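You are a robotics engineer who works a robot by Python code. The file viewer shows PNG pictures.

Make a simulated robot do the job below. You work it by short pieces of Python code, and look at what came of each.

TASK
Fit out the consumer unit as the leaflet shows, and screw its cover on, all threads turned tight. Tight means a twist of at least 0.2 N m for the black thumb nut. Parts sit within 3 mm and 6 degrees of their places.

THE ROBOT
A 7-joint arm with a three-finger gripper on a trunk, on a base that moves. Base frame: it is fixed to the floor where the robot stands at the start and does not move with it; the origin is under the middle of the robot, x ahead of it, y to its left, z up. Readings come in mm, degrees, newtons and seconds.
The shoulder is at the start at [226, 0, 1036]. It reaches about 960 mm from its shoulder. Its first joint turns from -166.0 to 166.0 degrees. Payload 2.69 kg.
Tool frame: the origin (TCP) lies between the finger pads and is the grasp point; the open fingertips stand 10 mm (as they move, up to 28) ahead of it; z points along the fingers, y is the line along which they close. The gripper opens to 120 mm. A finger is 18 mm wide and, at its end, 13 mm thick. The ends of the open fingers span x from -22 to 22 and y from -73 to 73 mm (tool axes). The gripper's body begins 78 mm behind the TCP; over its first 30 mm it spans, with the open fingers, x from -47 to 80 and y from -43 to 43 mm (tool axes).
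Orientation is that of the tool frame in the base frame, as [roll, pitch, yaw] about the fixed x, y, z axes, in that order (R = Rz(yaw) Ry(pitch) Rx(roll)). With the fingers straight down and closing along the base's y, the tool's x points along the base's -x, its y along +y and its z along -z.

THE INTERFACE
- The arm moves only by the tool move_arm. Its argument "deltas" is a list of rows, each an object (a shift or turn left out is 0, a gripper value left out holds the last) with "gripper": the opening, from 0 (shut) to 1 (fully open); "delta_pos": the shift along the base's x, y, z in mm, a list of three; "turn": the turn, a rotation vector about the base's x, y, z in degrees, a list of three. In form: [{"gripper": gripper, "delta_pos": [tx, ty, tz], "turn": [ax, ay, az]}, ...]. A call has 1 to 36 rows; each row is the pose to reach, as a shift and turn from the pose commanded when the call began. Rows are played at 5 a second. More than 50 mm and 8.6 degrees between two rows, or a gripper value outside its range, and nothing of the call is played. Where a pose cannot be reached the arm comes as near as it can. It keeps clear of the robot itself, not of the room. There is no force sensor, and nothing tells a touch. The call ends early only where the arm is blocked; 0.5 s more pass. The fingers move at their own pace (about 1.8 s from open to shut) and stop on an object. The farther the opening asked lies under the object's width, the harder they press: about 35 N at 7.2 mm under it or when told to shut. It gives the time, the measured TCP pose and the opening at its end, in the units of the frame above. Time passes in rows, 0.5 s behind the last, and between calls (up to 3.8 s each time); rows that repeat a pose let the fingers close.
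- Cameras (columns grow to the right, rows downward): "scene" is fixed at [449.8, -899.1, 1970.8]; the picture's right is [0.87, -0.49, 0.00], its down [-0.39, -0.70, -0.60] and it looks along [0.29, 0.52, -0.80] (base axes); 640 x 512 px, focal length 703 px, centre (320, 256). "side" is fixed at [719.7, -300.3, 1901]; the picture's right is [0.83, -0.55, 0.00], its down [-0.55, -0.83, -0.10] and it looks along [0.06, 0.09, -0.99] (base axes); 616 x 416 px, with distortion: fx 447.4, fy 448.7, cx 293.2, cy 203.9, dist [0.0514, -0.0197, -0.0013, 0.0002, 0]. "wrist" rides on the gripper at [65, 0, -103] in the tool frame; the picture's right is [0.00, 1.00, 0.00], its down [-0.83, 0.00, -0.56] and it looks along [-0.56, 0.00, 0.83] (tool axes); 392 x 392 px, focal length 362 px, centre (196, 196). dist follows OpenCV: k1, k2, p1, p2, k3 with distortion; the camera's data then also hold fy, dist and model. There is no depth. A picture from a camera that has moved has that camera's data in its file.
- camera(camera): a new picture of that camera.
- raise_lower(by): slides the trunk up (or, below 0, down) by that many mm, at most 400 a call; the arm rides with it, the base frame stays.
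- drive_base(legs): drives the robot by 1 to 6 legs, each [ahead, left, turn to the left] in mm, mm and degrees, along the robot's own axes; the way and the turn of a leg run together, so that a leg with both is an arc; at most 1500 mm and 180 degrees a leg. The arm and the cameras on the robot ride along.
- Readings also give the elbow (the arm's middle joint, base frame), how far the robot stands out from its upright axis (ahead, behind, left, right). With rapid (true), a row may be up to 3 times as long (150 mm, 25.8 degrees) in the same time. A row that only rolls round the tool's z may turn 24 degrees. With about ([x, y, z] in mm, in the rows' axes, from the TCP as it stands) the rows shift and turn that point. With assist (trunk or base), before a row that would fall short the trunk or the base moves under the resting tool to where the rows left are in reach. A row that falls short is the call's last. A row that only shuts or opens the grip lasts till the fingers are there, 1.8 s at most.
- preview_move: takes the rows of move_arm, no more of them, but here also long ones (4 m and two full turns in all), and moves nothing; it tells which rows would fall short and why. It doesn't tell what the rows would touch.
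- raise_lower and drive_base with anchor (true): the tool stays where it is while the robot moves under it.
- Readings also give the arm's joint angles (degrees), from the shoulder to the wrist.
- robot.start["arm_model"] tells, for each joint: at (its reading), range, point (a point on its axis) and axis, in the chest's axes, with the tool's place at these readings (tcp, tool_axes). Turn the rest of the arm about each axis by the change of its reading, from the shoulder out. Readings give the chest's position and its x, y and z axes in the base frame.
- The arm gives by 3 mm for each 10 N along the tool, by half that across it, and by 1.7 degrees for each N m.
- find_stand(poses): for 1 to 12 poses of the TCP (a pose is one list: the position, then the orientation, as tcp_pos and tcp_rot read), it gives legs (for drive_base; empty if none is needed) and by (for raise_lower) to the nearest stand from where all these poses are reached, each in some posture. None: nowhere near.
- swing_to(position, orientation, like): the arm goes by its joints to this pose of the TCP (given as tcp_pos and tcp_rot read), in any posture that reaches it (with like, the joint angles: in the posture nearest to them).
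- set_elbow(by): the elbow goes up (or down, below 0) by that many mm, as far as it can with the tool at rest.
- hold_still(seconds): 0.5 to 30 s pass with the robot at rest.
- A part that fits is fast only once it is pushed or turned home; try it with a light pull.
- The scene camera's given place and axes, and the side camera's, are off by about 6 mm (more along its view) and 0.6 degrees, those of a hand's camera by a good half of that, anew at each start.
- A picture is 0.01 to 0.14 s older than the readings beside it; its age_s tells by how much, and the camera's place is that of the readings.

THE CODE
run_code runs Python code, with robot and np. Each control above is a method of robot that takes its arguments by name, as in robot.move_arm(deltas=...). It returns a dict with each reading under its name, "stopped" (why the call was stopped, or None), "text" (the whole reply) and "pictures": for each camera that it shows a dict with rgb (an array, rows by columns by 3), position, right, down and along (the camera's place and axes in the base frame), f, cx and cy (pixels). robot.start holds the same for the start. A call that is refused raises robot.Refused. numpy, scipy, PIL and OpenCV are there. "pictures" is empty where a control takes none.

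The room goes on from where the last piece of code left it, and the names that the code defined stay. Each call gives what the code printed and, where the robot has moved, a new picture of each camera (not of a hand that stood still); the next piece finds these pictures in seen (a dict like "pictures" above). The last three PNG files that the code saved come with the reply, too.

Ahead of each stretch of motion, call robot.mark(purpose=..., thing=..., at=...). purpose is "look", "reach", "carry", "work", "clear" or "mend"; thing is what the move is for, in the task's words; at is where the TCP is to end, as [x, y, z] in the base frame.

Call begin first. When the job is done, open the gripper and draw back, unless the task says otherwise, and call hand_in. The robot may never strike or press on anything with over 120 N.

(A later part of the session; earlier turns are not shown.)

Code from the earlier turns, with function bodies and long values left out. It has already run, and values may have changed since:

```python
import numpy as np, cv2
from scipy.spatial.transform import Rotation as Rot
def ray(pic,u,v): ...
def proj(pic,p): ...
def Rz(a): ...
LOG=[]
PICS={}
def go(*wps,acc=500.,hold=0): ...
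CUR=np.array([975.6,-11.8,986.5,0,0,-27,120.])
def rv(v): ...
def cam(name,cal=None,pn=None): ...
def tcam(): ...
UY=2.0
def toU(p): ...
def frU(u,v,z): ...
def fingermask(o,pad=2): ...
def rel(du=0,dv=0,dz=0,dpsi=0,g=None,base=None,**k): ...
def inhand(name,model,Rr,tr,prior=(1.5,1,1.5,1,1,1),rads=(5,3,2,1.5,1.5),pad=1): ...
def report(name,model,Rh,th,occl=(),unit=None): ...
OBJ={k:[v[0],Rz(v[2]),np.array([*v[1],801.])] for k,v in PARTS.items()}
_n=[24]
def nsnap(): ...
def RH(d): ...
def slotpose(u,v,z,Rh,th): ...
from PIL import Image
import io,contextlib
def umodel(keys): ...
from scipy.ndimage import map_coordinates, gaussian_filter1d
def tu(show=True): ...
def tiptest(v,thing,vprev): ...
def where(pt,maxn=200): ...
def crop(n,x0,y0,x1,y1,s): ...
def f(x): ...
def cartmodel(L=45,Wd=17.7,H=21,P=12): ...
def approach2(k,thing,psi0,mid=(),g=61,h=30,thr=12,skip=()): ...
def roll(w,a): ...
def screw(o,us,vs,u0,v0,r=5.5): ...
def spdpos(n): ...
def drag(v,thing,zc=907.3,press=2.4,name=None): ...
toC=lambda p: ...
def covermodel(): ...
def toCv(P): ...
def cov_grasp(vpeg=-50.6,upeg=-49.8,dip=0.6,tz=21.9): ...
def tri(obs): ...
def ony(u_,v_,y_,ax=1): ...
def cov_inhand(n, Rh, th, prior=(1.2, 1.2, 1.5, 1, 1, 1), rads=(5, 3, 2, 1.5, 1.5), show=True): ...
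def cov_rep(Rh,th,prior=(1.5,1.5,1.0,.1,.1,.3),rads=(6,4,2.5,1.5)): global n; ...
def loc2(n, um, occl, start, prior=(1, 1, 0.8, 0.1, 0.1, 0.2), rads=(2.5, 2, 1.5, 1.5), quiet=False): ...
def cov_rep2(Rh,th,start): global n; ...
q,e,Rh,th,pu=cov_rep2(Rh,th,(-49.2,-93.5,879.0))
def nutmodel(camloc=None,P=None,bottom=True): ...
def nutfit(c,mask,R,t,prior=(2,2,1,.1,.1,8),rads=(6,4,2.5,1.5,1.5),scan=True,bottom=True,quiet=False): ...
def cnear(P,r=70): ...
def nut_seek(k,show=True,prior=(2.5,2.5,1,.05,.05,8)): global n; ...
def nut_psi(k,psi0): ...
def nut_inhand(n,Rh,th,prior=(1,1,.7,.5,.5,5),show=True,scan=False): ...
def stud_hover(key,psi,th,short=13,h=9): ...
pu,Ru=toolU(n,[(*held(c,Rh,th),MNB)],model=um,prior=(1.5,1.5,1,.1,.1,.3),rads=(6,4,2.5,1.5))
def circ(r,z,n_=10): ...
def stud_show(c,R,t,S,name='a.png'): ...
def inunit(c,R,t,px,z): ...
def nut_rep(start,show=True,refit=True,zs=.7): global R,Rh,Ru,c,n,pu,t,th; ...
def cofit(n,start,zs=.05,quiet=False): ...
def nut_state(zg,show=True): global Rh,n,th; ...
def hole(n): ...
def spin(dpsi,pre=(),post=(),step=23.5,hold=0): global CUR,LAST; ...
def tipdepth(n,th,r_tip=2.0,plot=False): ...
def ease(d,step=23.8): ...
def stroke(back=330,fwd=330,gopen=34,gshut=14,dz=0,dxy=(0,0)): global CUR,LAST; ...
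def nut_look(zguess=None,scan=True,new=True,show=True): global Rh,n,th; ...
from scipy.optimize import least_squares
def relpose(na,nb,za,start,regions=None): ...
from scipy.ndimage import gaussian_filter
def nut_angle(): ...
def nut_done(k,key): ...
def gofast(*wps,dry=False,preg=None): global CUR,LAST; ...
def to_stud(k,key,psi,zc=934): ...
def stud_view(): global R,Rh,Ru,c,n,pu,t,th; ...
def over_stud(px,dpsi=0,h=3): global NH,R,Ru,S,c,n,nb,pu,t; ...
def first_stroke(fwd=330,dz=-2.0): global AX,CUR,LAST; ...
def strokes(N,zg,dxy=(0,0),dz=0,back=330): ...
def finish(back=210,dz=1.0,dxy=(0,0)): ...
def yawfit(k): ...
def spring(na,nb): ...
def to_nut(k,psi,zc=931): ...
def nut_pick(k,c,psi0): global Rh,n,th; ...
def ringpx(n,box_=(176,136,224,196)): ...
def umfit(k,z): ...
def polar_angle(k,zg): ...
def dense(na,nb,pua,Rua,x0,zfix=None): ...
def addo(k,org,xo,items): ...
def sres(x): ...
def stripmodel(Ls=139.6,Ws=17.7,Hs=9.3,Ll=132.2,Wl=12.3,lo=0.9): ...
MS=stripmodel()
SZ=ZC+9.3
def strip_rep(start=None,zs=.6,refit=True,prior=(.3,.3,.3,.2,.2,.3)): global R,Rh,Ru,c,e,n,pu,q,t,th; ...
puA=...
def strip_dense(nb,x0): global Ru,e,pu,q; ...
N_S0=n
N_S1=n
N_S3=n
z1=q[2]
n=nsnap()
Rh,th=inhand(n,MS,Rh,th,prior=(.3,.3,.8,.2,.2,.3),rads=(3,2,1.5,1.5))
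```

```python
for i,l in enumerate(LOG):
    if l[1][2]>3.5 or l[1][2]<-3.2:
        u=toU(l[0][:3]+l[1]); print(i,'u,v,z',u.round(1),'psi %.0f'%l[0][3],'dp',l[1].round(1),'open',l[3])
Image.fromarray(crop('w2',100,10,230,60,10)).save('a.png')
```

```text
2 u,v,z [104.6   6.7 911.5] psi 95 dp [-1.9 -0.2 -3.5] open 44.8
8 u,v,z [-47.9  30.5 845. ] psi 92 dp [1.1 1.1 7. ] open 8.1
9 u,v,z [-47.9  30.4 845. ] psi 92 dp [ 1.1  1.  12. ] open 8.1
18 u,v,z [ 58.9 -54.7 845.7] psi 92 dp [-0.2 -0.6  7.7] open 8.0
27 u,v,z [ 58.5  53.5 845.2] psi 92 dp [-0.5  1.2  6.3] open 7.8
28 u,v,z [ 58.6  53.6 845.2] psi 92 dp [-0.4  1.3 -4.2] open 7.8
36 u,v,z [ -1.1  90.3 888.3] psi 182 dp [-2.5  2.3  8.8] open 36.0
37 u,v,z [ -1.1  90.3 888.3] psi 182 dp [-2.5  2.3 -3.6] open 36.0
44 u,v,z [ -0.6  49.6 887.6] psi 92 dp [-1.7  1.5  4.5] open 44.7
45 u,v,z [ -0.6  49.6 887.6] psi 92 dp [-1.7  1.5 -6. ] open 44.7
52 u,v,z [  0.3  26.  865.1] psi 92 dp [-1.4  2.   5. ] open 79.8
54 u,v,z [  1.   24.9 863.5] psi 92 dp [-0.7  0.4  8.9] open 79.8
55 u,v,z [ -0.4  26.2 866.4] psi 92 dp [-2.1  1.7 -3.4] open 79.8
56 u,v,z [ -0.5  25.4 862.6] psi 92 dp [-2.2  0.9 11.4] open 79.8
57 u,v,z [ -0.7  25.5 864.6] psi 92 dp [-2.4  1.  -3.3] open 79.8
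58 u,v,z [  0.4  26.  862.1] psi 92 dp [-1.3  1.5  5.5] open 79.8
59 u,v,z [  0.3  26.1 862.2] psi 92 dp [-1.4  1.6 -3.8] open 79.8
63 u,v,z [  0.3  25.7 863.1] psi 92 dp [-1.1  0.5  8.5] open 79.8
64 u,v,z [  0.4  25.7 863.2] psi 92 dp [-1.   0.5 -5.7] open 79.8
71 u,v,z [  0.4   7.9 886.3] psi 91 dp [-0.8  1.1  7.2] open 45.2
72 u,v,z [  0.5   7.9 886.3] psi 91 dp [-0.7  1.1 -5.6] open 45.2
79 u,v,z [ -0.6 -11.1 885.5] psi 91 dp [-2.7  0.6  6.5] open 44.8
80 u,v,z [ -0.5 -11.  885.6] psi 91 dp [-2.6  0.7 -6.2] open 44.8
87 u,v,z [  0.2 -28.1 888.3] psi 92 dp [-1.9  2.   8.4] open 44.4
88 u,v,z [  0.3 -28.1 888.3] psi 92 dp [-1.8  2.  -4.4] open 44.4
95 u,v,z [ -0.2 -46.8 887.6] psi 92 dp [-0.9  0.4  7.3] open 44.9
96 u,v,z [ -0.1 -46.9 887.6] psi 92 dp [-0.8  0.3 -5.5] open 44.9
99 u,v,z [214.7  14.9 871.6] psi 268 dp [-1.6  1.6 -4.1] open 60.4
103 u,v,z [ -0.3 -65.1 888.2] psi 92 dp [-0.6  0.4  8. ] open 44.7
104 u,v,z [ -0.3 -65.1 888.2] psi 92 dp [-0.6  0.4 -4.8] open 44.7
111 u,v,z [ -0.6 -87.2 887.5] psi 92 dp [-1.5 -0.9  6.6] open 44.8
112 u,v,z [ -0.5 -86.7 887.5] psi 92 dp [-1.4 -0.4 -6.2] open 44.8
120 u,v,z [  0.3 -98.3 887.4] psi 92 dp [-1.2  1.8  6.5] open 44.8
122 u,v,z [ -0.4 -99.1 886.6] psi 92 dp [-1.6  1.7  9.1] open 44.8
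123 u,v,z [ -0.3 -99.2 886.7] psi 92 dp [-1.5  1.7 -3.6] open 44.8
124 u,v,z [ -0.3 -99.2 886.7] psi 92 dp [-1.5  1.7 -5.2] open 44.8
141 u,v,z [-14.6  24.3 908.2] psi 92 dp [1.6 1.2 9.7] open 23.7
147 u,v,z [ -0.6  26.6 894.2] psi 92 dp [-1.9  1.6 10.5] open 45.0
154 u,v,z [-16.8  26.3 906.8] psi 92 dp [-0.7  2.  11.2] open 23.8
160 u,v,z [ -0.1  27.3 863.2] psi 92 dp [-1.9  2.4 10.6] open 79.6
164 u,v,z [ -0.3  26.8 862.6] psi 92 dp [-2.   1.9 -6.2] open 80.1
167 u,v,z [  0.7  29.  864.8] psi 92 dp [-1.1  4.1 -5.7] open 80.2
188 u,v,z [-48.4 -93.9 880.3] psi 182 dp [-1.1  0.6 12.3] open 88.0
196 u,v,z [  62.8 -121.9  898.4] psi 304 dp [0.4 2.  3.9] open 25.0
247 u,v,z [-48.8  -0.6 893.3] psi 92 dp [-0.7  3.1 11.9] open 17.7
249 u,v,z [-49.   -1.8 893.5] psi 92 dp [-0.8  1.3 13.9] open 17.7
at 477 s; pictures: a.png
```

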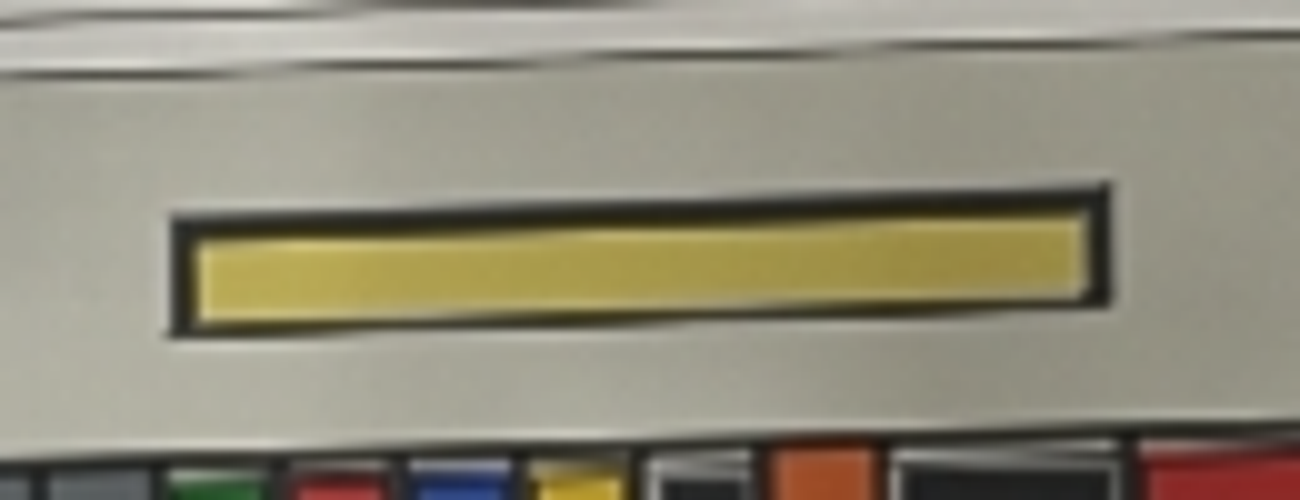

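```python
import linecache
ks=[k for k in linecache.cache if str(k).startswith('code')]
print(len(ks))
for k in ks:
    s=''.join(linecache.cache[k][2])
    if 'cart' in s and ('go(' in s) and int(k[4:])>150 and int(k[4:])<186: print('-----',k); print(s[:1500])
```

```text
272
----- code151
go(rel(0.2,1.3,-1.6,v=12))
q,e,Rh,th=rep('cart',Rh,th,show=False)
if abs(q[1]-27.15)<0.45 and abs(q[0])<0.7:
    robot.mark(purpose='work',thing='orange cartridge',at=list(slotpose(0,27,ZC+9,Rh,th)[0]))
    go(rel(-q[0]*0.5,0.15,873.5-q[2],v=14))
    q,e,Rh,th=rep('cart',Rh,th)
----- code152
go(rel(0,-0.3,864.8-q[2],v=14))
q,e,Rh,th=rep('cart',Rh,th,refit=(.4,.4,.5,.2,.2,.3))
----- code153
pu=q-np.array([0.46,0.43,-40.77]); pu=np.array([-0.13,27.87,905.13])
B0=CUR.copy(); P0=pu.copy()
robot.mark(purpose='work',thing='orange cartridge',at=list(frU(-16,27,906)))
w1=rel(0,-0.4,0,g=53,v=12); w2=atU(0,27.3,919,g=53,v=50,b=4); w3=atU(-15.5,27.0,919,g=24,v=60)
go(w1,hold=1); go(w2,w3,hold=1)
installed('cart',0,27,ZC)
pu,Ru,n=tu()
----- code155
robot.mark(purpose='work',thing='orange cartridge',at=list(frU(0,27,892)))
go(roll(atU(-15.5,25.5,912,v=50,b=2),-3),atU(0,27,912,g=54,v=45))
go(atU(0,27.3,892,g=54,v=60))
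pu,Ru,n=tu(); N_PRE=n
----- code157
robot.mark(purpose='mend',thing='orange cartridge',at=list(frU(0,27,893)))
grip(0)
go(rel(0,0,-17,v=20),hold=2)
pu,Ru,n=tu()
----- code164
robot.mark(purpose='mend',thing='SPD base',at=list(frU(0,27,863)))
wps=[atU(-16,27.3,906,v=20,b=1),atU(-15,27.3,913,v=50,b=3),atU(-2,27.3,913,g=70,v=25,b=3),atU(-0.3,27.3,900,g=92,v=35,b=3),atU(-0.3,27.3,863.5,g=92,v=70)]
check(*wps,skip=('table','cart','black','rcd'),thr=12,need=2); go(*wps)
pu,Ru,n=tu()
at 477 s; pictures: none, as the robot has not moved
```

```python
go(rel(-0.3,0,883.0-CUR[2],v=30),hold=3)
nP=nsnap(); strip_dense(nP,pu-puA-[0.4,0,1.0]); puP,RuP=pu.copy(),Ru.copy()
go(rel(0,0,892.7-CUR[2],v=35,b=.5),rel(0,0,892.7-CUR[2],0.8,v=12))
n=nsnap(); Rh2,th2=inhand(n,MS,Rh,th,prior=(.3,.3,.8,.2,.2,.3),rads=(3,2,1.5,1.5))
pb,Rb=dense_s(nP,n,puP,RuP,np.zeros(3)); print('moved',pb+Rb@th2-(puP+RuP@th),'turned',Rot.from_matrix(Rb@Rh2@(RuP@Rh).T).as_rotvec(degrees=True))
```

```text
t 477.9 cmd [679.43 -65.32 883.    91.72   0.     0.     6.  ] dp [-1.53  1.02 10.5 ] dr [-0.09 -0.4   0.18] open 17.7 q [-118.1, 102.5, 69.9, 127.5, 67.7, 97.3, 74.8]
n 4017 rel [  4.16   0.94 -18.92  -0.02  -0.16   0.12   0.95   0.45] rms 3.2
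STRIP [-48.73  -0.49 869.39] [-0.08 -0.54  0.33]
t 478.8 cmd [679.43 -65.32 892.7   92.52   0.     0.     6.  ] dp [-1.53  1.02  0.9 ] dr [-0.09 -0.2  -0.42] open 17.7 q [-118.1, 102.6, 69.8, 127.5, 67.5, 97.5, 74.5]
fit dx [ 0.03 -0.01 -0.03 -0.   -0.   -0.  ] sd [0.25 0.02 0.27 0.2  0.17 0.03] n 241 inl 227 med 0.20
in hand [-0.49 -0.43 22.29] [-0. -0. -0.]
n 5252 rel [ 0.06 -0.03  0.1   0.07  0.15  0.08  1.09 -0.07] rms 3.1
moved [-0.06 -0.04  0.13] turned [0.04 0.33 0.25]
at 479 s; pictures: scene, wrist, side
```

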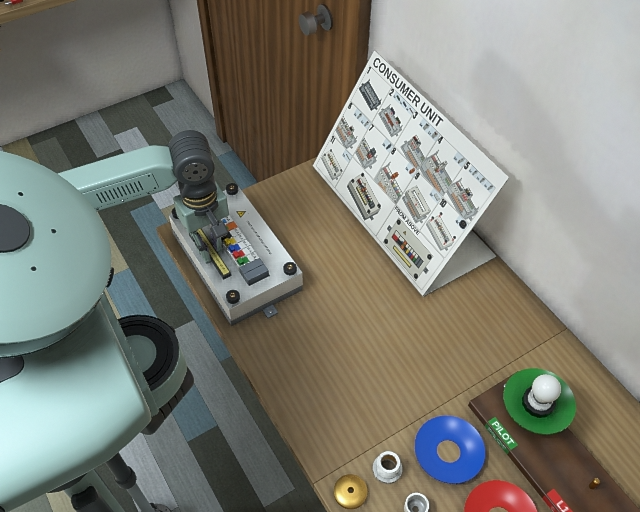

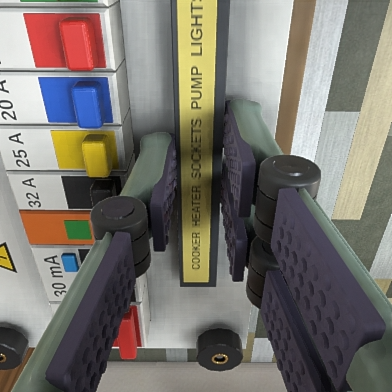

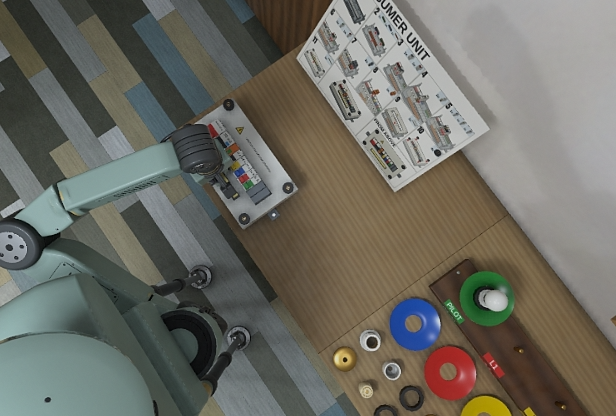

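```python
go(rel(-0.2,0,-1.0,-0.7,v=12,b=.4),rel(-0.2,0,884.0-CUR[2],-0.7,v=30),hold=2)
nP=nsnap()
go(rel(0,0,893.0-CUR[2],v=35,b=.6),rel(0,0,894.3-CUR[2],v=5))
n=nsnap(); Rh2,th2=inhand(n,MS,Rh,th,prior=(.3,.3,.8,.2,.2,.3),rads=(3,2,1.5,1.5))
pb,Rb=dense_s(nP,n,puP,RuP,np.zeros(3)); print('moved',pb-puP,'turned',Rot.from_matrix(Rb@RuP.T).as_rotvec(degrees=True))
```

```text
t 479.9 cmd [679.23 -65.33 884.    91.82   0.     0.     6.  ] dp [-1.33  1.03  9.5 ] dr [-0.09 -0.3   0.28] open 17.7 q [-117.9, 102.5, 70.0, 127.5, 67.7, 97.5, 74.5]
t 480.8 cmd [679.23 -65.33 894.3   91.82   0.     0.     6.  ] dp [-1.13  1.03 -0.6 ] dr [ 0.   -0.    0.18] open 17.7 q [-117.9, 102.6, 69.8, 127.5, 67.5, 97.7, 74.6]
fit dx [ 0.02 -0.   -0.03 -0.   -0.    0.  ] sd [0.25 0.02 0.27 0.2  0.17 0.03] n 242 inl 226 med 0.19
in hand [-0.49 -0.42 22.29] [-0. -0.  0.]
n 5149 rel [ 0.28 -0.    0.22  0.   -0.   -0.05  1.01 -0.45] rms 3.1
moved [ 0.28 -0.    0.22] turned [ 0.09  0.28 -0.19]
at 481 s; pictures: scene, wrist, side
```

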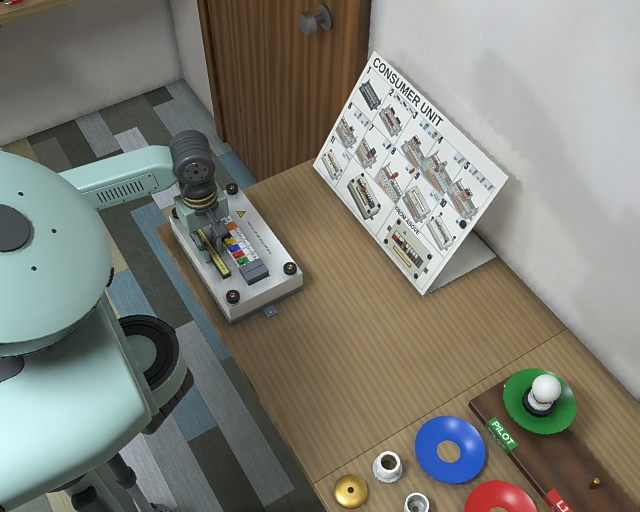

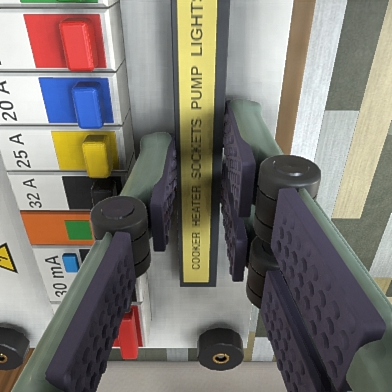

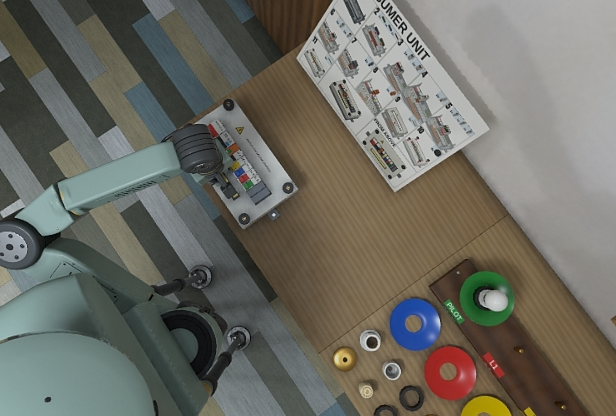

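```python
nQ=n
go(rel(0,0,0.6,v=5))
n=nsnap()
pb,Rb=dense_s(nP,n,puP,RuP,np.array([.2,0,.4])); print('moved',pb-puP,'turned',Rot.from_matrix(Rb@RuP.T).as_rotvec(degrees=True))
pb,Rb=dense_s(nP,nQ,puP,RuP,np.array([.1,0.1,.5])); print('before: moved',pb-puP,'turned',Rot.from_matrix(Rb@RuP.T).as_rotvec(degrees=True))
```

```text
t 481.1 cmd [679.23 -65.33 894.9   91.82   0.     0.     6.  ] dp [-1.23  0.93 -1.1 ] dr [ 0.   -0.1   0.28] open 17.7 q [-118.0, 102.6, 69.8, 127.5, 67.6, 97.7, 74.6]
n 5234 rel [ 0.15  0.03  0.26 -0.11 -0.05 -0.15  0.96 -9.68] rms 3.6
moved [0.15 0.03 0.26] turned [-0.02  0.16 -0.22]
n 5181 rel [ 0.27 -0.01  0.22 -0.   -0.02 -0.05  1.01 -0.68] rms 3.1
before: moved [ 0.27 -0.01  0.22] turned [ 0.08  0.26 -0.19]
at 481 s; pictures: scene, wrist, side
```

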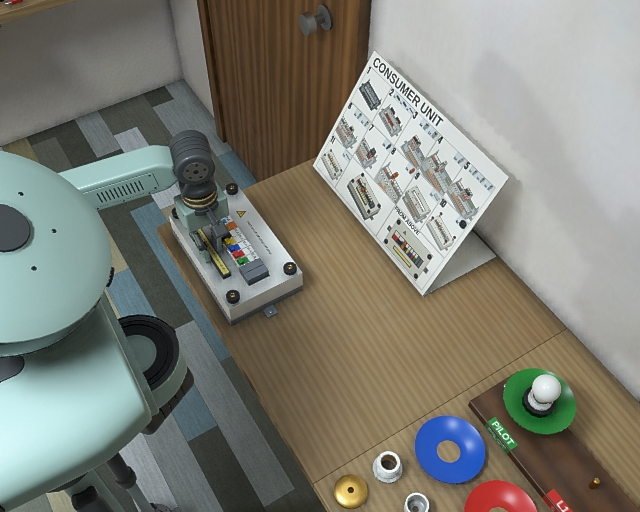

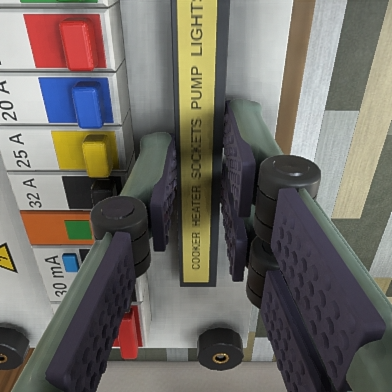

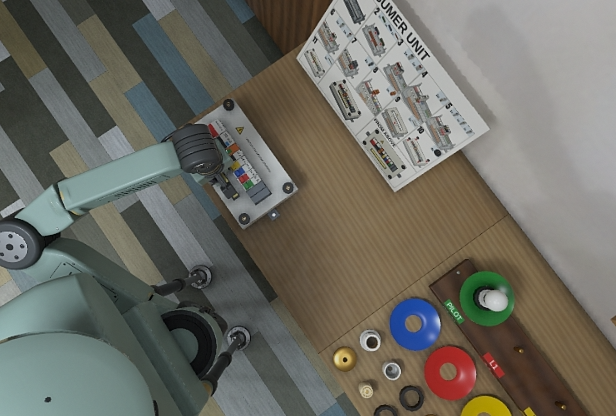

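```python
go(rel(0,0,0.9,v=3),hold=1)
n=nsnap()
pb,Rb=dense_s(nP,n,puP,RuP,np.array([.2,0,.8])); print('moved',pb-puP,'turned',Rot.from_matrix(Rb@RuP.T).as_rotvec(degrees=True))
```

```text
t 481.8 cmd [679.23 -65.33 895.8   91.82   0.     0.     6.  ] dp [-0.93  2.03 -1.2 ] dr [ 0.   -0.1   0.28] open 17.7 q [-118.0, 102.7, 69.5, 127.4, 67.3, 97.8, 74.6]
n 5270 rel [-0.31 -0.14  2.38  0.05  0.04 -0.09  0.95  0.08] rms 4.5
moved [-0.31 -0.14  2.38] turned [ 0.15  0.21 -0.08]
at 482 s; pictures: scene, wrist, side
```

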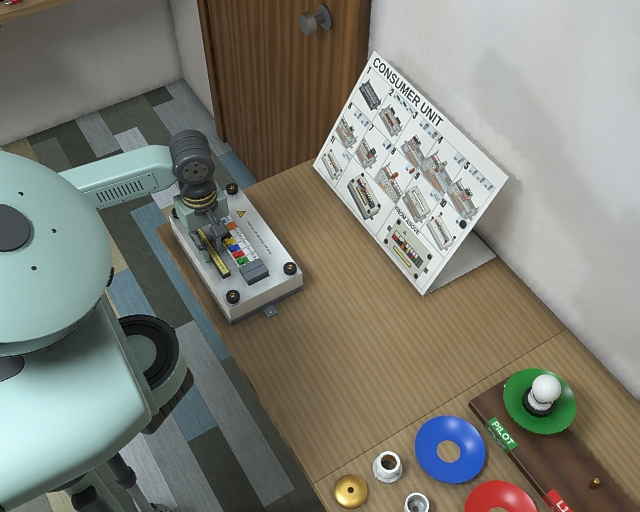

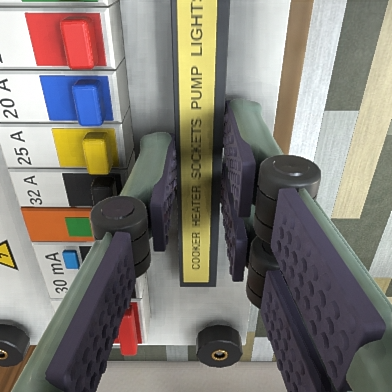

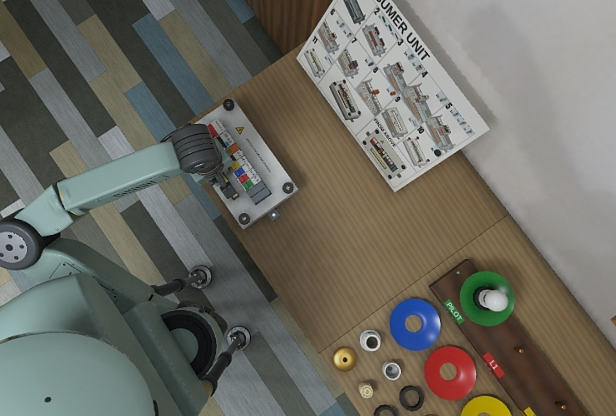

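```python
go(rel(0.15,0,883.5-CUR[2],v=25),hold=3)
nP2=nsnap()
go(rel(0,0,892.6-CUR[2],v=30,b=.6),rel(0,0,894.5-CUR[2],v=4),hold=1)
n=nsnap()
pb,Rb=dense_s(nP2,n,puP,RuP,np.array([.1,0,.5])); print('rise from pressed',pb-puP,'turned',Rot.from_matrix(Rb@RuP.T).as_rotvec(degrees=True))
pb,Rb=dense_s(nQ,n,puP,RuP,np.array([.1,0,.3])); print('against the last clicked pose',pb-puP,'turned',Rot.from_matrix(Rb@RuP.T).as_rotvec(degrees=True))
```

```text
t 483.1 cmd [679.38 -65.32 883.5   91.82   0.     0.     6.  ] dp [-1.78  2.02  8.7 ] dr [ 0.01 -0.3   0.38] open 17.7 q [-118.0, 102.4, 69.9, 127.5, 67.8, 97.6, 74.7]
t 484.2 cmd [679.38 -65.32 894.5   91.82   0.     0.     6.  ] dp [-0.48  2.62  1.  ] dr [-0.    0.1   0.28] open 17.7 q [-117.8, 102.6, 69.8, 127.3, 67.5, 97.9, 74.6]
n 5242 rel [0.83 0.09 0.83 0.05 0.04 0.1  1.02 1.67] rms 3.9
rise from pressed [0.83 0.09 0.83] turned [0.05 0.43 0.02]
n 5178 rel [ 0.12  0.15  0.62  0.04  0.05 -0.11  1.   -3.09] rms 3.2
against the last clicked pose [0.12 0.15 0.62] turned [0.02 0.22 0.03]
at 484 s; pictures: scene, wrist, side
```

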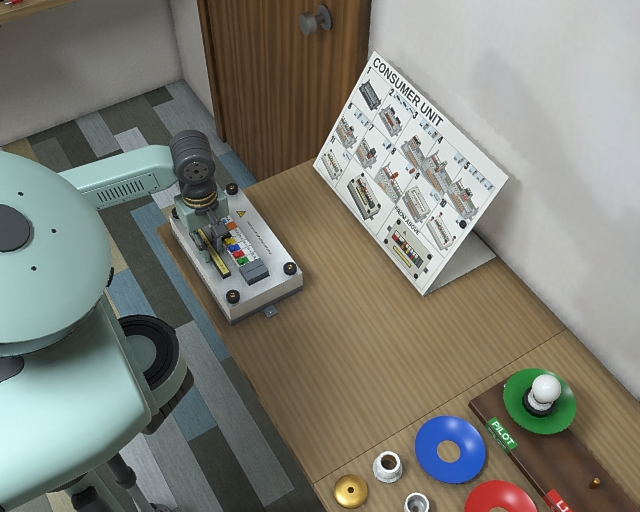

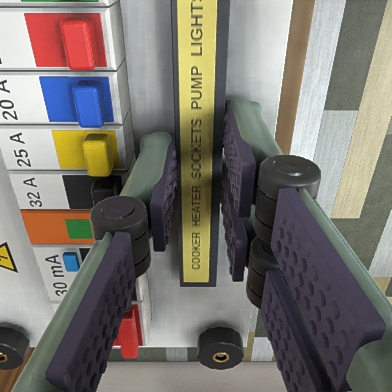

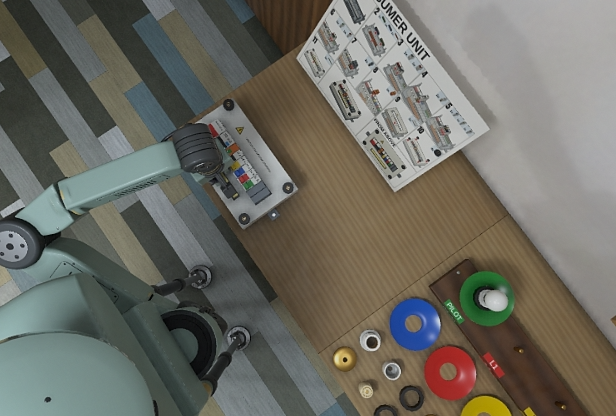

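```python
w1=rel(-0.4,0,-0.8,v=8,b=.3); w1['s'][5]=-0.45
w2=rel(-0.4,0,877.0-CUR[2],v=28); w2['s'][5]=-0.45
go(w1,w2,hold=4)
nP3=nsnap(); Rh,th=inhand(nP3,MS,Rh,th,prior=(.3,.3,1.5,.2,.2,.3),rads=(4,3,2,1.5,1.5)); strip_dense(nP3,puP-puA); puP3,RuP3=pu.copy(),Ru.copy()
slip=22.3-th[2]; print('slip',slip)
go(rel(0,0,892.5-slip-CUR[2],v=32,b=.8),rel(0,0,895.5-slip-CUR[2],v=6),hold=1)
n=nsnap(); Rh2,th2=inhand(n,MS,Rh,th,prior=(.3,.3,.8,.2,.2,.3),rads=(3,2,1.5,1.5))
pb,Rb=dense_s(nP3,n,puP3,RuP3,np.array([.1,0,1.])); print('rise from pressed',pb-puP3,'turned',Rot.from_matrix(Rb@RuP3.T).as_rotvec(degrees=True))
```

```text
t 486.1 cmd [678.98 -65.33 877.    91.82   0.    -0.45   6.  ] dp [ 0.52  1.93 15.5 ] dr [-0.08 -0.25  0.28] open 17.7 q [-118.0, 102.0, 69.8, 127.6, 68.0, 97.5, 74.7]
fit dx [ 0.03 -0.02 -0.04 -0.   -0.    0.02] sd [0.26 0.02 0.28 0.2  0.18 0.03] n 241 inl 226 med 0.20
in hand [-0.49 -0.44 22.28] [-0.   -0.    0.02]
n 4086 rel [  4.09   0.94 -19.02   0.06  -0.1   -0.02   0.97   0.18] rms 3.3
STRIP [-48.68  -0.51 869.33] [-0.06 -0.77  0.37]
slip 0.023748513911559854
t 487.4 cmd [678.98 -65.33 895.48  91.82   0.    -0.45   6.  ] dp [ 0.12  2.03 -0.28] dr [-0.09  0.05  0.28] open 17.7 q [-118.1, 102.3, 69.4, 127.5, 67.6, 97.9, 74.6]
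fit dx [ 0.03 -0.   -0.03 -0.    0.   -0.  ] sd [0.25 0.02 0.27 0.2  0.17 0.03] n 241 inl 227 med 0.20
in hand [-0.45 -0.44 22.24] [-0.  0. -0.]
n 5383 rel [-0.01 -0.05  1.37  0.06 -0.01  0.03  1.    2.96] rms 3.8
rise from pressed [-0.01 -0.05  1.37] turned [-0.01  0.34  0.02]
at 487 s; pictures: scene, wrist, side
```

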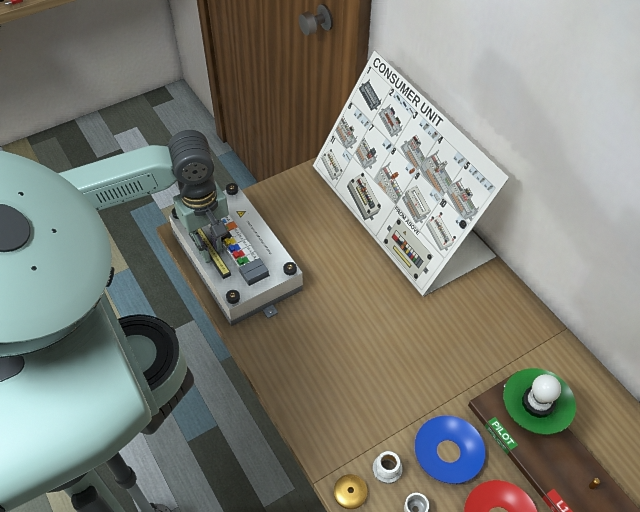

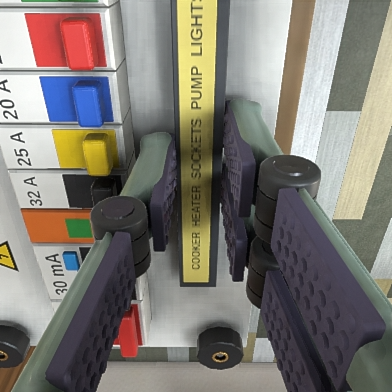

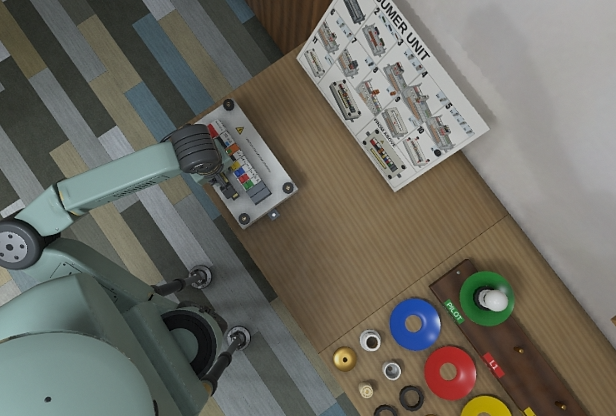

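```python
def patch_shift(na,nb,box_):
    A=gaussian_filter(PICS[na]['rgb'].astype(float).mean(2),.8); B=gaussian_filter(PICS[nb]['rgb'].astype(float).mean(2),.8)
    yy,xx=np.mgrid[box_[1]:box_[3],box_[0]:box_[2]]; I=A[yy,xx].ravel()
    f=lambda x:x[2]*map_coordinates(B,[(yy+x[1]).ravel(),(xx+x[0]).ravel()],order=3,mode='nearest')+x[3]-I
    return least_squares(f,[0.01,0.01,1,0],diff_step=1e-3,x_scale=[1,1,.05,5]).x[:2].round(2)
N=_n[0]
boxes={'red':(28,8,100,70),'yellow':(50,125,118,172),'triangle':(2,238,24,275),'nut':(205,348,235,370),'strip':(182,20,215,110),'strip end':(176,240,220,284)}
for k in (N_S0,N_S1,N_S3,nP,nQ,nP2,nP3):
    print(k,'cmd z %.1f'%PICS[k]['cmd'][2],{b:patch_shift(nP,k,bx).tolist() for b,bx in boxes.items()})
# are the clicked breakers exactly in line?
im=PICS[nP]['rgb'].astype(float); pts=[]
for nm,(y0,y1,x0,x1) in {'red':(14,60,22,52),'blue':(76,116,32,60),'yellow':(131,166,42,68),'black':(180,206,52,76)}.items():
    P=[]
    for y_ in range(y0,y1):
        g=np.linalg.norm(gaussian_filter1d(im[y_,x0:x1],1,axis=0,order=1),axis=1); j=np.argmax(g[1:-1])+1
        P.append((y_,x0+j+0.5*(g[j-1]-g[j+1])/(g[j-1]-2*g[j]+g[j+1]))); 
    pts.append(np.array(P))
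al=np.concatenate(pts); co=np.polyfit(al[:,0],al[:,1],1)
print([ (round(float(np.mean(p[:,1]-np.polyval(co,p[:,0]))),2), round(float(np.polyfit(p[:,0],p[:,1],1)[0]-co[0]),3)) for p in pts])
Image.fromarray(PICS[nP]['rgb']).resize((1176,1176),Image.BICUBIC).save('a.png')
```

```text
w222 cmd z 892.4 {'red': [-0.78, -0.98], 'yellow': [-0.61, -0.53], 'triangle': [-1.06, 0.1], 'nut': [-0.44, -0.98], 'strip': [-0.12, -0.06], 'strip end': [0.13, -0.14]}
w223 cmd z 881.4 {'red': [-0.66, -1.23], 'yellow': [-0.69, -1.04], 'triangle': [-0.62, -0.97], 'nut': [-0.77, -0.73], 'strip': [-0.06, 0.03], 'strip end': [-0.02, -0.1]}
w225 cmd z 879.6 {'red': [-1.61, 0.77], 'yellow': [-0.88, 0.33], 'triangle': [0.73, 0.51], 'nut': [0.94, -0.05], 'strip': [-0.04, 0.01], 'strip end': [-0.01, -0.01]}
w229 cmd z 884.0 {'red': [-0.0, -0.0], 'yellow': [-0.0, -0.0], 'triangle': [-0.0, 0.0], 'nut': [0.0, 0.0], 'strip': [-0.0, -0.0], 'strip end': [0.0, 0.0]}
w230 cmd z 894.3 {'red': [0.21, 0.6], 'yellow': [0.56, 0.32], 'triangle': [0.71, 0.68], 'nut': [1.03, -0.67], 'strip': [-0.0, -0.0], 'strip end': [-0.02, 0.01]}
w233 cmd z 883.5 {'red': [-1.93, 0.57], 'yellow': [-1.4, 0.25], 'triangle': [-0.46, 0.34], 'nut': [-0.22, -0.13], 'strip': [-0.02, 0.03], 'strip end': [-0.03, -0.03]}
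w235 cmd z 877.0 {'red': [0.01, 0.49], 'yellow': [0.18, 0.05], 'triangle': [1.3, -0.36], 'nut': [0.87, 0.28], 'strip': [-0.04, 0.06], 'strip end': [-0.06, 0.03]}
[(0.01, 0.002), (-0.01, -0.002), (-0.04, -0.004), (0.04, -0.0)]
at 487 s; pictures: a.png
```

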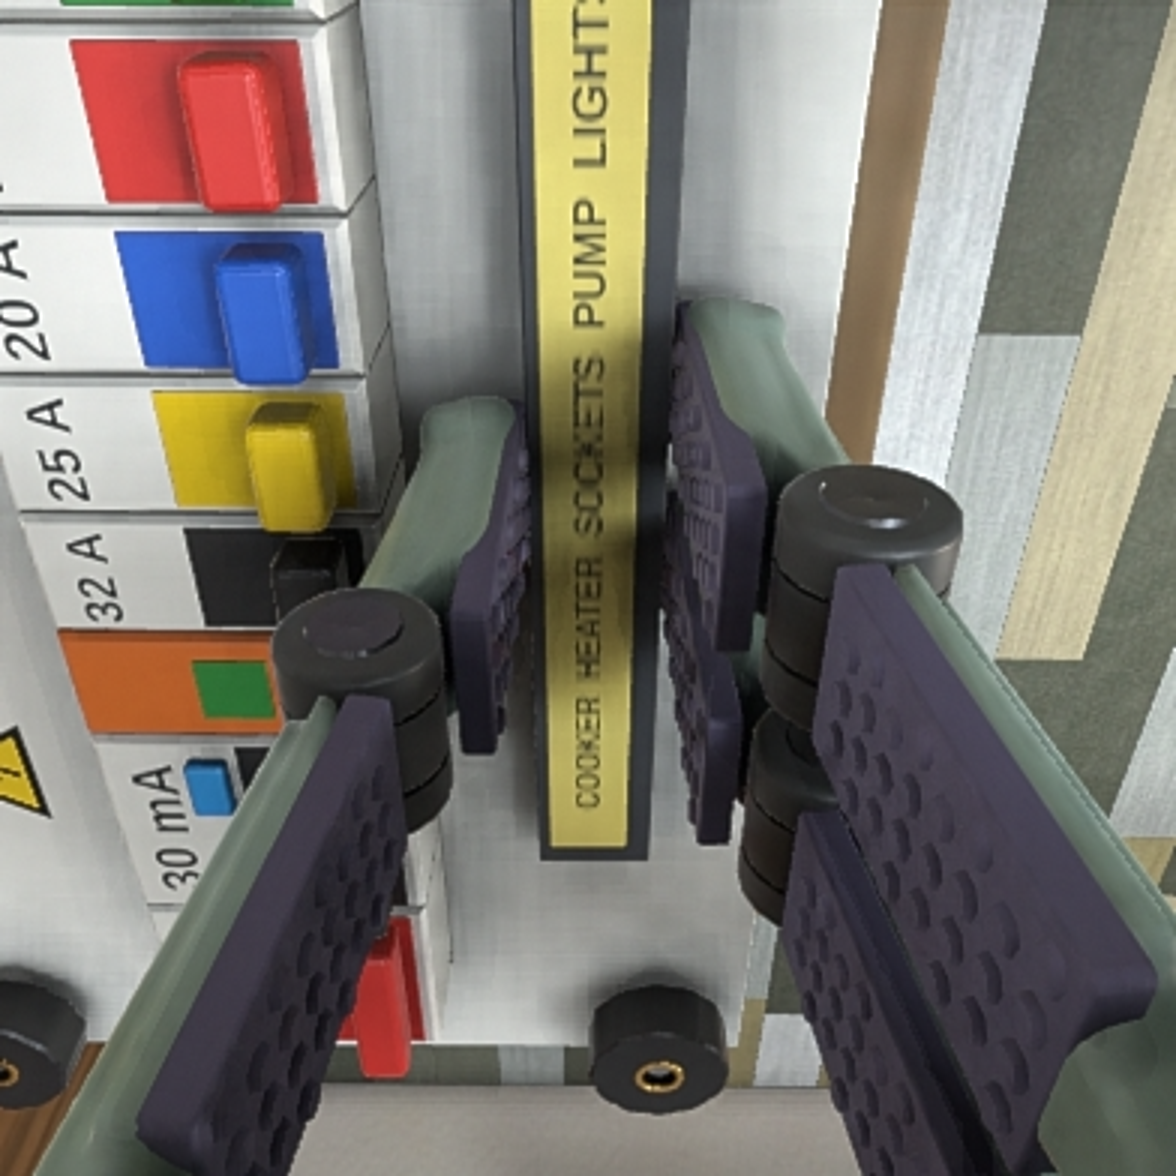

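```python
def two_layer(na,nb,zc=861.3):
    """pose change from the noses plus a free shift of the cover"""
    ca=cam(na); ct=tcam(); pua=toU(ca['p'])+[-.6,0,-.5]; Rua=Rz(-UY)@ca['R']
    A=gaussian_filter(PICS[na]['rgb'].astype(float).mean(2),.9); B=gaussian_filter(PICS[nb]['rgb'].astype(float).mean(2),.9)
    gm=np.hypot(*np.gradient(A)); m=~(fingermask(PICS[na]['open'],7)|fingermask(PICS[nb]['open'],7))
    yy,xx=np.mgrid[:392,:392]; m&=np.hypot(xx-199,yy-160)>50; m&=(xx>9)&(xx<383)&(yy>9)&(yy<383)&(gm>4)
    P=[];I=[];K=[]
    for x_,y_ in zip(xx[m],yy[m]):
        o,d=ray(ct,x_+.5,y_+.5); o=pua+Rua@o; d=Rua@d; k=0
        p=o+d*(877.4-o[2])/d[2]
        if not(abs(p[0])<22.5 and abs(p[1])<107.5):
            if abs(p[0])<30 and abs(p[1])<115: continue
            p=o+d*(zc-o[2])/d[2]; k=1
            if abs(p[0])<26 and abs(p[1])<112: continue
            if abs(p[0])>81.5 or abs(p[1]+.8)>136.5:
                p=o+d*(809.5-o[2])/d[2]; k=0
                if not np.all(np.abs((frU(*p)-[940.7,-188.4,809])[:2])<[10,71]): continue
            elif np.hypot(abs(p[0])-62,abs(p[1])-121)<24: continue
        P.append(p); I.append(A[y_,x_]); K.append(k)
    P=np.array(P); I=np.array(I); K=np.array(K)[:,None]; cb=cam(nb); Rb0=Rz(-UY)@cb['R']
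    def f(x):
        px=proj(ct,(P+K*np.r_[x[8:10],0]-pua-x[:3])@(rv(x[3:6])@Rb0))
        return np.r_[x[6]*map_coordinates(B,[px[:,1]-.5,px[:,0]-.5],order=1,mode='nearest')+x[7]-I,x[3:5]*60]
    s=least_squares(f,np.r_[toU(cb['p'])-toU(ca['p']),0,0,0,1,0,0,0],loss='soft_l1',f_scale=5,x_scale=[1,1,1,.2,.2,.2,.05,5,1,1])
    print(na,nb,'n',int((K==0).sum()),int(K.sum()),'hand',s.x[:6].round(2),'COVER shift',s.x[8:].round(2),'rms %.1f'%np.sqrt(np.median(s.fun**2)))
print([(k,round(PICS[k]['cmd'][3])) for k in ['w%d'%i for i in range(205,217)]])
for a,b in (('w173','w174'),('w174','w175'),('w175','w176'),('w176','w177'),('w177','w178'),('w187','w188'),('w188','w190'),('w200','w201'),('w201','w203'),('w213','w214'),('w214','w215'),('w214','w216')):
    try: two_layer(a,b)
    except Exception as ex: print(a,b,ex)
```

```text
[('w205', 165), ('w206', 171), ('w207', 171), ('w208', 324), ('w209', 344), ('w210', 344), ('w211', 14), ('w212', 14), ('w213', 14), ('w214', 14), ('w215', 14), ('w216', 14)]
w173 w174 n 1754 1557 hand [-1.35  0.3  -4.39 -0.02 -0.08  0.07] COVER shift [0.04 0.05] rms 3.4
w174 w175 n 2058 1376 hand [-0.16  0.05 -0.8  -0.01 -0.03 -0.25] COVER shift [ 0.   -0.04] rms 2.4
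w175 w176 n 1955 1402 hand [ 1.47 -0.32  1.2  -0.11  0.04  0.06] COVER shift [0.01 0.  ] rms 2.2
w176 w177 n 1817 1462 hand [-1.83  0.33  1.58  0.09 -0.05  0.23] COVER shift [ 0.02 -0.03] rms 2.3
w177 w178 n 2129 1406 hand [ 1.05  0.58 -1.51  1.41 -0.3   1.09] COVER shift [-0.38  1.14] rms 5.0
w187 w188 n 670 1164 hand [-0.06 -0.05 -0.65 -0.09  0.   -0.02] COVER shift [ 0.01 -0.11] rms 2.8
w188 w190 n 718 995 hand [-1.96 -0.82  1.96  0.05 -0.05  0.03] COVER shift [-0.16  0.09] rms 3.6
w200 w201 n 49 1079 hand [-5.63 -0.11  0.37  0.32 -0.6   0.08] COVER shift [-4.58 -0.16] rms 2.5
w201 w203 n 36 1165 hand [-3.89  2.27 -0.44  0.02 -0.23  0.22] COVER shift [-2.77  2.01] rms 3.0
w213 w214 n 1620 2320 hand [ 0.21 -0.03 -0.58 -0.01  0.05  0.04] COVER shift [-0.01 -0.01] rms 1.8
w214 w215 n 1416 2347 hand [-1.41 -0.55 -0.98 -0.03  0.13  0.02] COVER shift [-0.02 -0.01] rms 2.4
w214 w216 n 1416 2265 hand [ 0.66 -1.81  0.03  0.05 -0.01 -0.02] COVER shift [0.01 0.01] rms 2.7
at 487 s; pictures: none, as the robot has not moved
```

```python
names={}
for i in range(50,66):
    ks=[k for k,p in PICS.items() if k[0]=='w' and 'cmd' in p and np.allclose(p['cmd'],LOG[i][0])]
    names[i]=ks; print(i,ks,LOG[i][0].round(1),LOG[i][1].round(1),LOG[i][3])
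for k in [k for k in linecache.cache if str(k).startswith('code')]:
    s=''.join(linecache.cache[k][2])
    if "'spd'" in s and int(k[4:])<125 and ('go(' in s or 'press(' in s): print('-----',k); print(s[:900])
```

```text
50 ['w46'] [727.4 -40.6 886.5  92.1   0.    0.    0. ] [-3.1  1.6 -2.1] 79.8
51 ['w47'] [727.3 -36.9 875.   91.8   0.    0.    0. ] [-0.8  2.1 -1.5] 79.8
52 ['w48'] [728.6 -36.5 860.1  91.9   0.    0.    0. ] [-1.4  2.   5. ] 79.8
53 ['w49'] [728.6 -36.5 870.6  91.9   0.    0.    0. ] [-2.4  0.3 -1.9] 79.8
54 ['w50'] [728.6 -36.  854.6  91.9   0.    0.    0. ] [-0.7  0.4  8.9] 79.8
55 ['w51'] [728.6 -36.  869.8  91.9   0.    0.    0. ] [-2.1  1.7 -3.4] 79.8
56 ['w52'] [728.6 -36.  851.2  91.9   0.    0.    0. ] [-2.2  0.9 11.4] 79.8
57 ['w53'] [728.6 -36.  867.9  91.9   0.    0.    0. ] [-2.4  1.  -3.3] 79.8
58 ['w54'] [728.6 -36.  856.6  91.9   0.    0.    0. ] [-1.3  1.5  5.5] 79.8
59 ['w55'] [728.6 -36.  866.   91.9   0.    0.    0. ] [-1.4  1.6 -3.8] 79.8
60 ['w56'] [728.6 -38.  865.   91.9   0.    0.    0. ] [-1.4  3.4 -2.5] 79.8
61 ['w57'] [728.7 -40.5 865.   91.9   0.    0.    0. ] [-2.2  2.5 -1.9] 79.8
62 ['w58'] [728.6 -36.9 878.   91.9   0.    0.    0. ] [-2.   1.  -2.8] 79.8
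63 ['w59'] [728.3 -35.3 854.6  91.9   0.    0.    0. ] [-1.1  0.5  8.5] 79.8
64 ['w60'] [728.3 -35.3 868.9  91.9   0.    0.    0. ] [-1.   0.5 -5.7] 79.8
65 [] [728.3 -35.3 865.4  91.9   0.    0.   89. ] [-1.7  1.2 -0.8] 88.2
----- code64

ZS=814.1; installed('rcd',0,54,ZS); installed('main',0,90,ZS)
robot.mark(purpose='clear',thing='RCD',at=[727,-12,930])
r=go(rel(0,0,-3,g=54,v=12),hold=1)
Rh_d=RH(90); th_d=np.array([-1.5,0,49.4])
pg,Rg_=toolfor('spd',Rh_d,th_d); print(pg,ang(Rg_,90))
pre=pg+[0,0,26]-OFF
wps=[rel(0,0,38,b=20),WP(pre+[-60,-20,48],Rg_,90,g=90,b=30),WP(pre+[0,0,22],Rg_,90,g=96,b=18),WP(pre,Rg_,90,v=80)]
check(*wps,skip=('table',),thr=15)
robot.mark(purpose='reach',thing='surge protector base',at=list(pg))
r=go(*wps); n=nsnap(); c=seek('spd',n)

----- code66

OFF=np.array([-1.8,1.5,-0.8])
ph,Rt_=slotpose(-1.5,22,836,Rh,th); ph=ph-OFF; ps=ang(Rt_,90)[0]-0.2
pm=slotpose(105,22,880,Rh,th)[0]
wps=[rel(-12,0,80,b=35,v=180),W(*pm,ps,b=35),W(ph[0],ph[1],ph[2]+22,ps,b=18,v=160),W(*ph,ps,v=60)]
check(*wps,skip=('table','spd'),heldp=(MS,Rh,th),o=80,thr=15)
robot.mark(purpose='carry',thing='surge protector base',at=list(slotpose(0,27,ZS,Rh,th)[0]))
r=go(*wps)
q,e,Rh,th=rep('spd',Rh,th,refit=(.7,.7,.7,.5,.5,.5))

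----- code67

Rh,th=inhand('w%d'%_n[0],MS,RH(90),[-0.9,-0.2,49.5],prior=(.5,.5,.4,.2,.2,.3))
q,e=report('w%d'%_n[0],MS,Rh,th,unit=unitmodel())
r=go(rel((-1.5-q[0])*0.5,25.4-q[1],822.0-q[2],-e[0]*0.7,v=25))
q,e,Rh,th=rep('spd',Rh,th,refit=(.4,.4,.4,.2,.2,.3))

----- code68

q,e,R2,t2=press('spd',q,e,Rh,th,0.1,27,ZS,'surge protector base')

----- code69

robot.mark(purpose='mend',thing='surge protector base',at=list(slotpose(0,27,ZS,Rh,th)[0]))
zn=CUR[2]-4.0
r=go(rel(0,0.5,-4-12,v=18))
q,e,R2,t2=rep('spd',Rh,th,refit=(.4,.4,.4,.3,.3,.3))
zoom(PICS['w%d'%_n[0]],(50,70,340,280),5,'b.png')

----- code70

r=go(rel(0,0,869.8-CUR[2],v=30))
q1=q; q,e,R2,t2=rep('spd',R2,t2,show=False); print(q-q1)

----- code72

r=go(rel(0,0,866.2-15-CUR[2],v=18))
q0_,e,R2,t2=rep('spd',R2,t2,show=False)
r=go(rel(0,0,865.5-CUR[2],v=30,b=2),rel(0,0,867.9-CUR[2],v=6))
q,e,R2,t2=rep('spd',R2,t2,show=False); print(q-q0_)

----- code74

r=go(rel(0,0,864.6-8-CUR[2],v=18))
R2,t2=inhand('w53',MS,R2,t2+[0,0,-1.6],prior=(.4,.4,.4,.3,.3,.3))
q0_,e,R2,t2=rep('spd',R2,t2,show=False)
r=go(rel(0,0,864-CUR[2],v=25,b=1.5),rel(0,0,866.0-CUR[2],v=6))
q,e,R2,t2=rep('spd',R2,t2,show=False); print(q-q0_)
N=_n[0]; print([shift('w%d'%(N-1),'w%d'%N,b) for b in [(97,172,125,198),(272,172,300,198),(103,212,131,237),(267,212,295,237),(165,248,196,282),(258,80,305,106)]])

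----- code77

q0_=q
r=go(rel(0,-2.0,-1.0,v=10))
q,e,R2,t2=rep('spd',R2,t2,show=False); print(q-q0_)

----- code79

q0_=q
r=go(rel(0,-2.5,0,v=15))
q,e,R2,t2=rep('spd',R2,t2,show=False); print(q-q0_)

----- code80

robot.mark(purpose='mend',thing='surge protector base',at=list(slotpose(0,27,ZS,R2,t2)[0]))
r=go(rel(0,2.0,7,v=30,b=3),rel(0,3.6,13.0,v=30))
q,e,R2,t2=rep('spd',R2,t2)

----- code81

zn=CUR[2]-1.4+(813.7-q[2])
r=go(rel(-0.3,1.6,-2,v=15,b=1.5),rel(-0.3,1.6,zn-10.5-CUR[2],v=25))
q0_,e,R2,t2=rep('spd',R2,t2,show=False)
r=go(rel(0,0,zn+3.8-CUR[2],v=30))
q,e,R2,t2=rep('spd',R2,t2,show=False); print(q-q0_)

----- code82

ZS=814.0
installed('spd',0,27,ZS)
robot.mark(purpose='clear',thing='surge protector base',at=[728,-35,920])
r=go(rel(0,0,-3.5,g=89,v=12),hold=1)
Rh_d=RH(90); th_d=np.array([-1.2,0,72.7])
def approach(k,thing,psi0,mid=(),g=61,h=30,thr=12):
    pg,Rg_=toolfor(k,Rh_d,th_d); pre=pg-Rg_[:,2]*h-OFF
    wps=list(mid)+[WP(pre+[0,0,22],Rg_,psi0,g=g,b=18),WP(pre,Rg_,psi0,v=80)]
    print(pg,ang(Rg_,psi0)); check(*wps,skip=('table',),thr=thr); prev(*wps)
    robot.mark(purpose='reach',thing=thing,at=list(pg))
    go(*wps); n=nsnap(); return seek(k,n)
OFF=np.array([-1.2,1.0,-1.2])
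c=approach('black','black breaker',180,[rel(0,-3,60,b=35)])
at 487 s; pictures: none, as the robot has not moved
```

```python
MSP=OBJ['spd'][0]; um3=umodel(['ebar','nbar','bus','main','rcd'])
for k,z0 in (('w48',49.5),('w50',49.2),('w52',48),('w54',47.8),('w59',47.8),('w60',47.8)):
    with contextlib.redirect_stdout(io.StringIO()):
        Rh_,th_=inhand(k,MSP,RH(90),[-0.9,-0.2,z0],prior=(.7,.7,1,.3,.3,.3))
        q_,e_=report(k,MSP,Rh_,th_,unit=um3)
    print(k,'in hand',th_.round(1),'part',q_.round(2),e_.round(2))
Image.fromarray(np.concatenate([crop(k,60,60,330,330,3) for k in ('w54','w60')],1)).save('a.png')
```

```text
w48 in hand [-0.9 -0.4 50.1] part [  0.06  26.77 813.69] [0.31 0.06 0.22]
w50 in hand [-0.9 -0.3 50. ] part [  0.01  26.88 813.35] [ 0.01 -0.14  0.29]
w52 in hand [-0.8 -0.2 48.1] part [ -0.03  26.91 813.67] [-0.09 -0.22  0.43]
w54 in hand [-1.  -0.2 48.8] part [ -0.24  27.5  813.24] [ 0.03  0.2  -0.29]
w59 in hand [-0.1 -1.  45.9] part [  0.7   26.46 815.88] [ 0.15 -0.08  0.33]
w60 in hand [-1.  -0.4 48.5] part [  0.15  27.31 813.4 ] [ 0.14 -0.1  -0.2 ]
at 487 s; pictures: a.png
```

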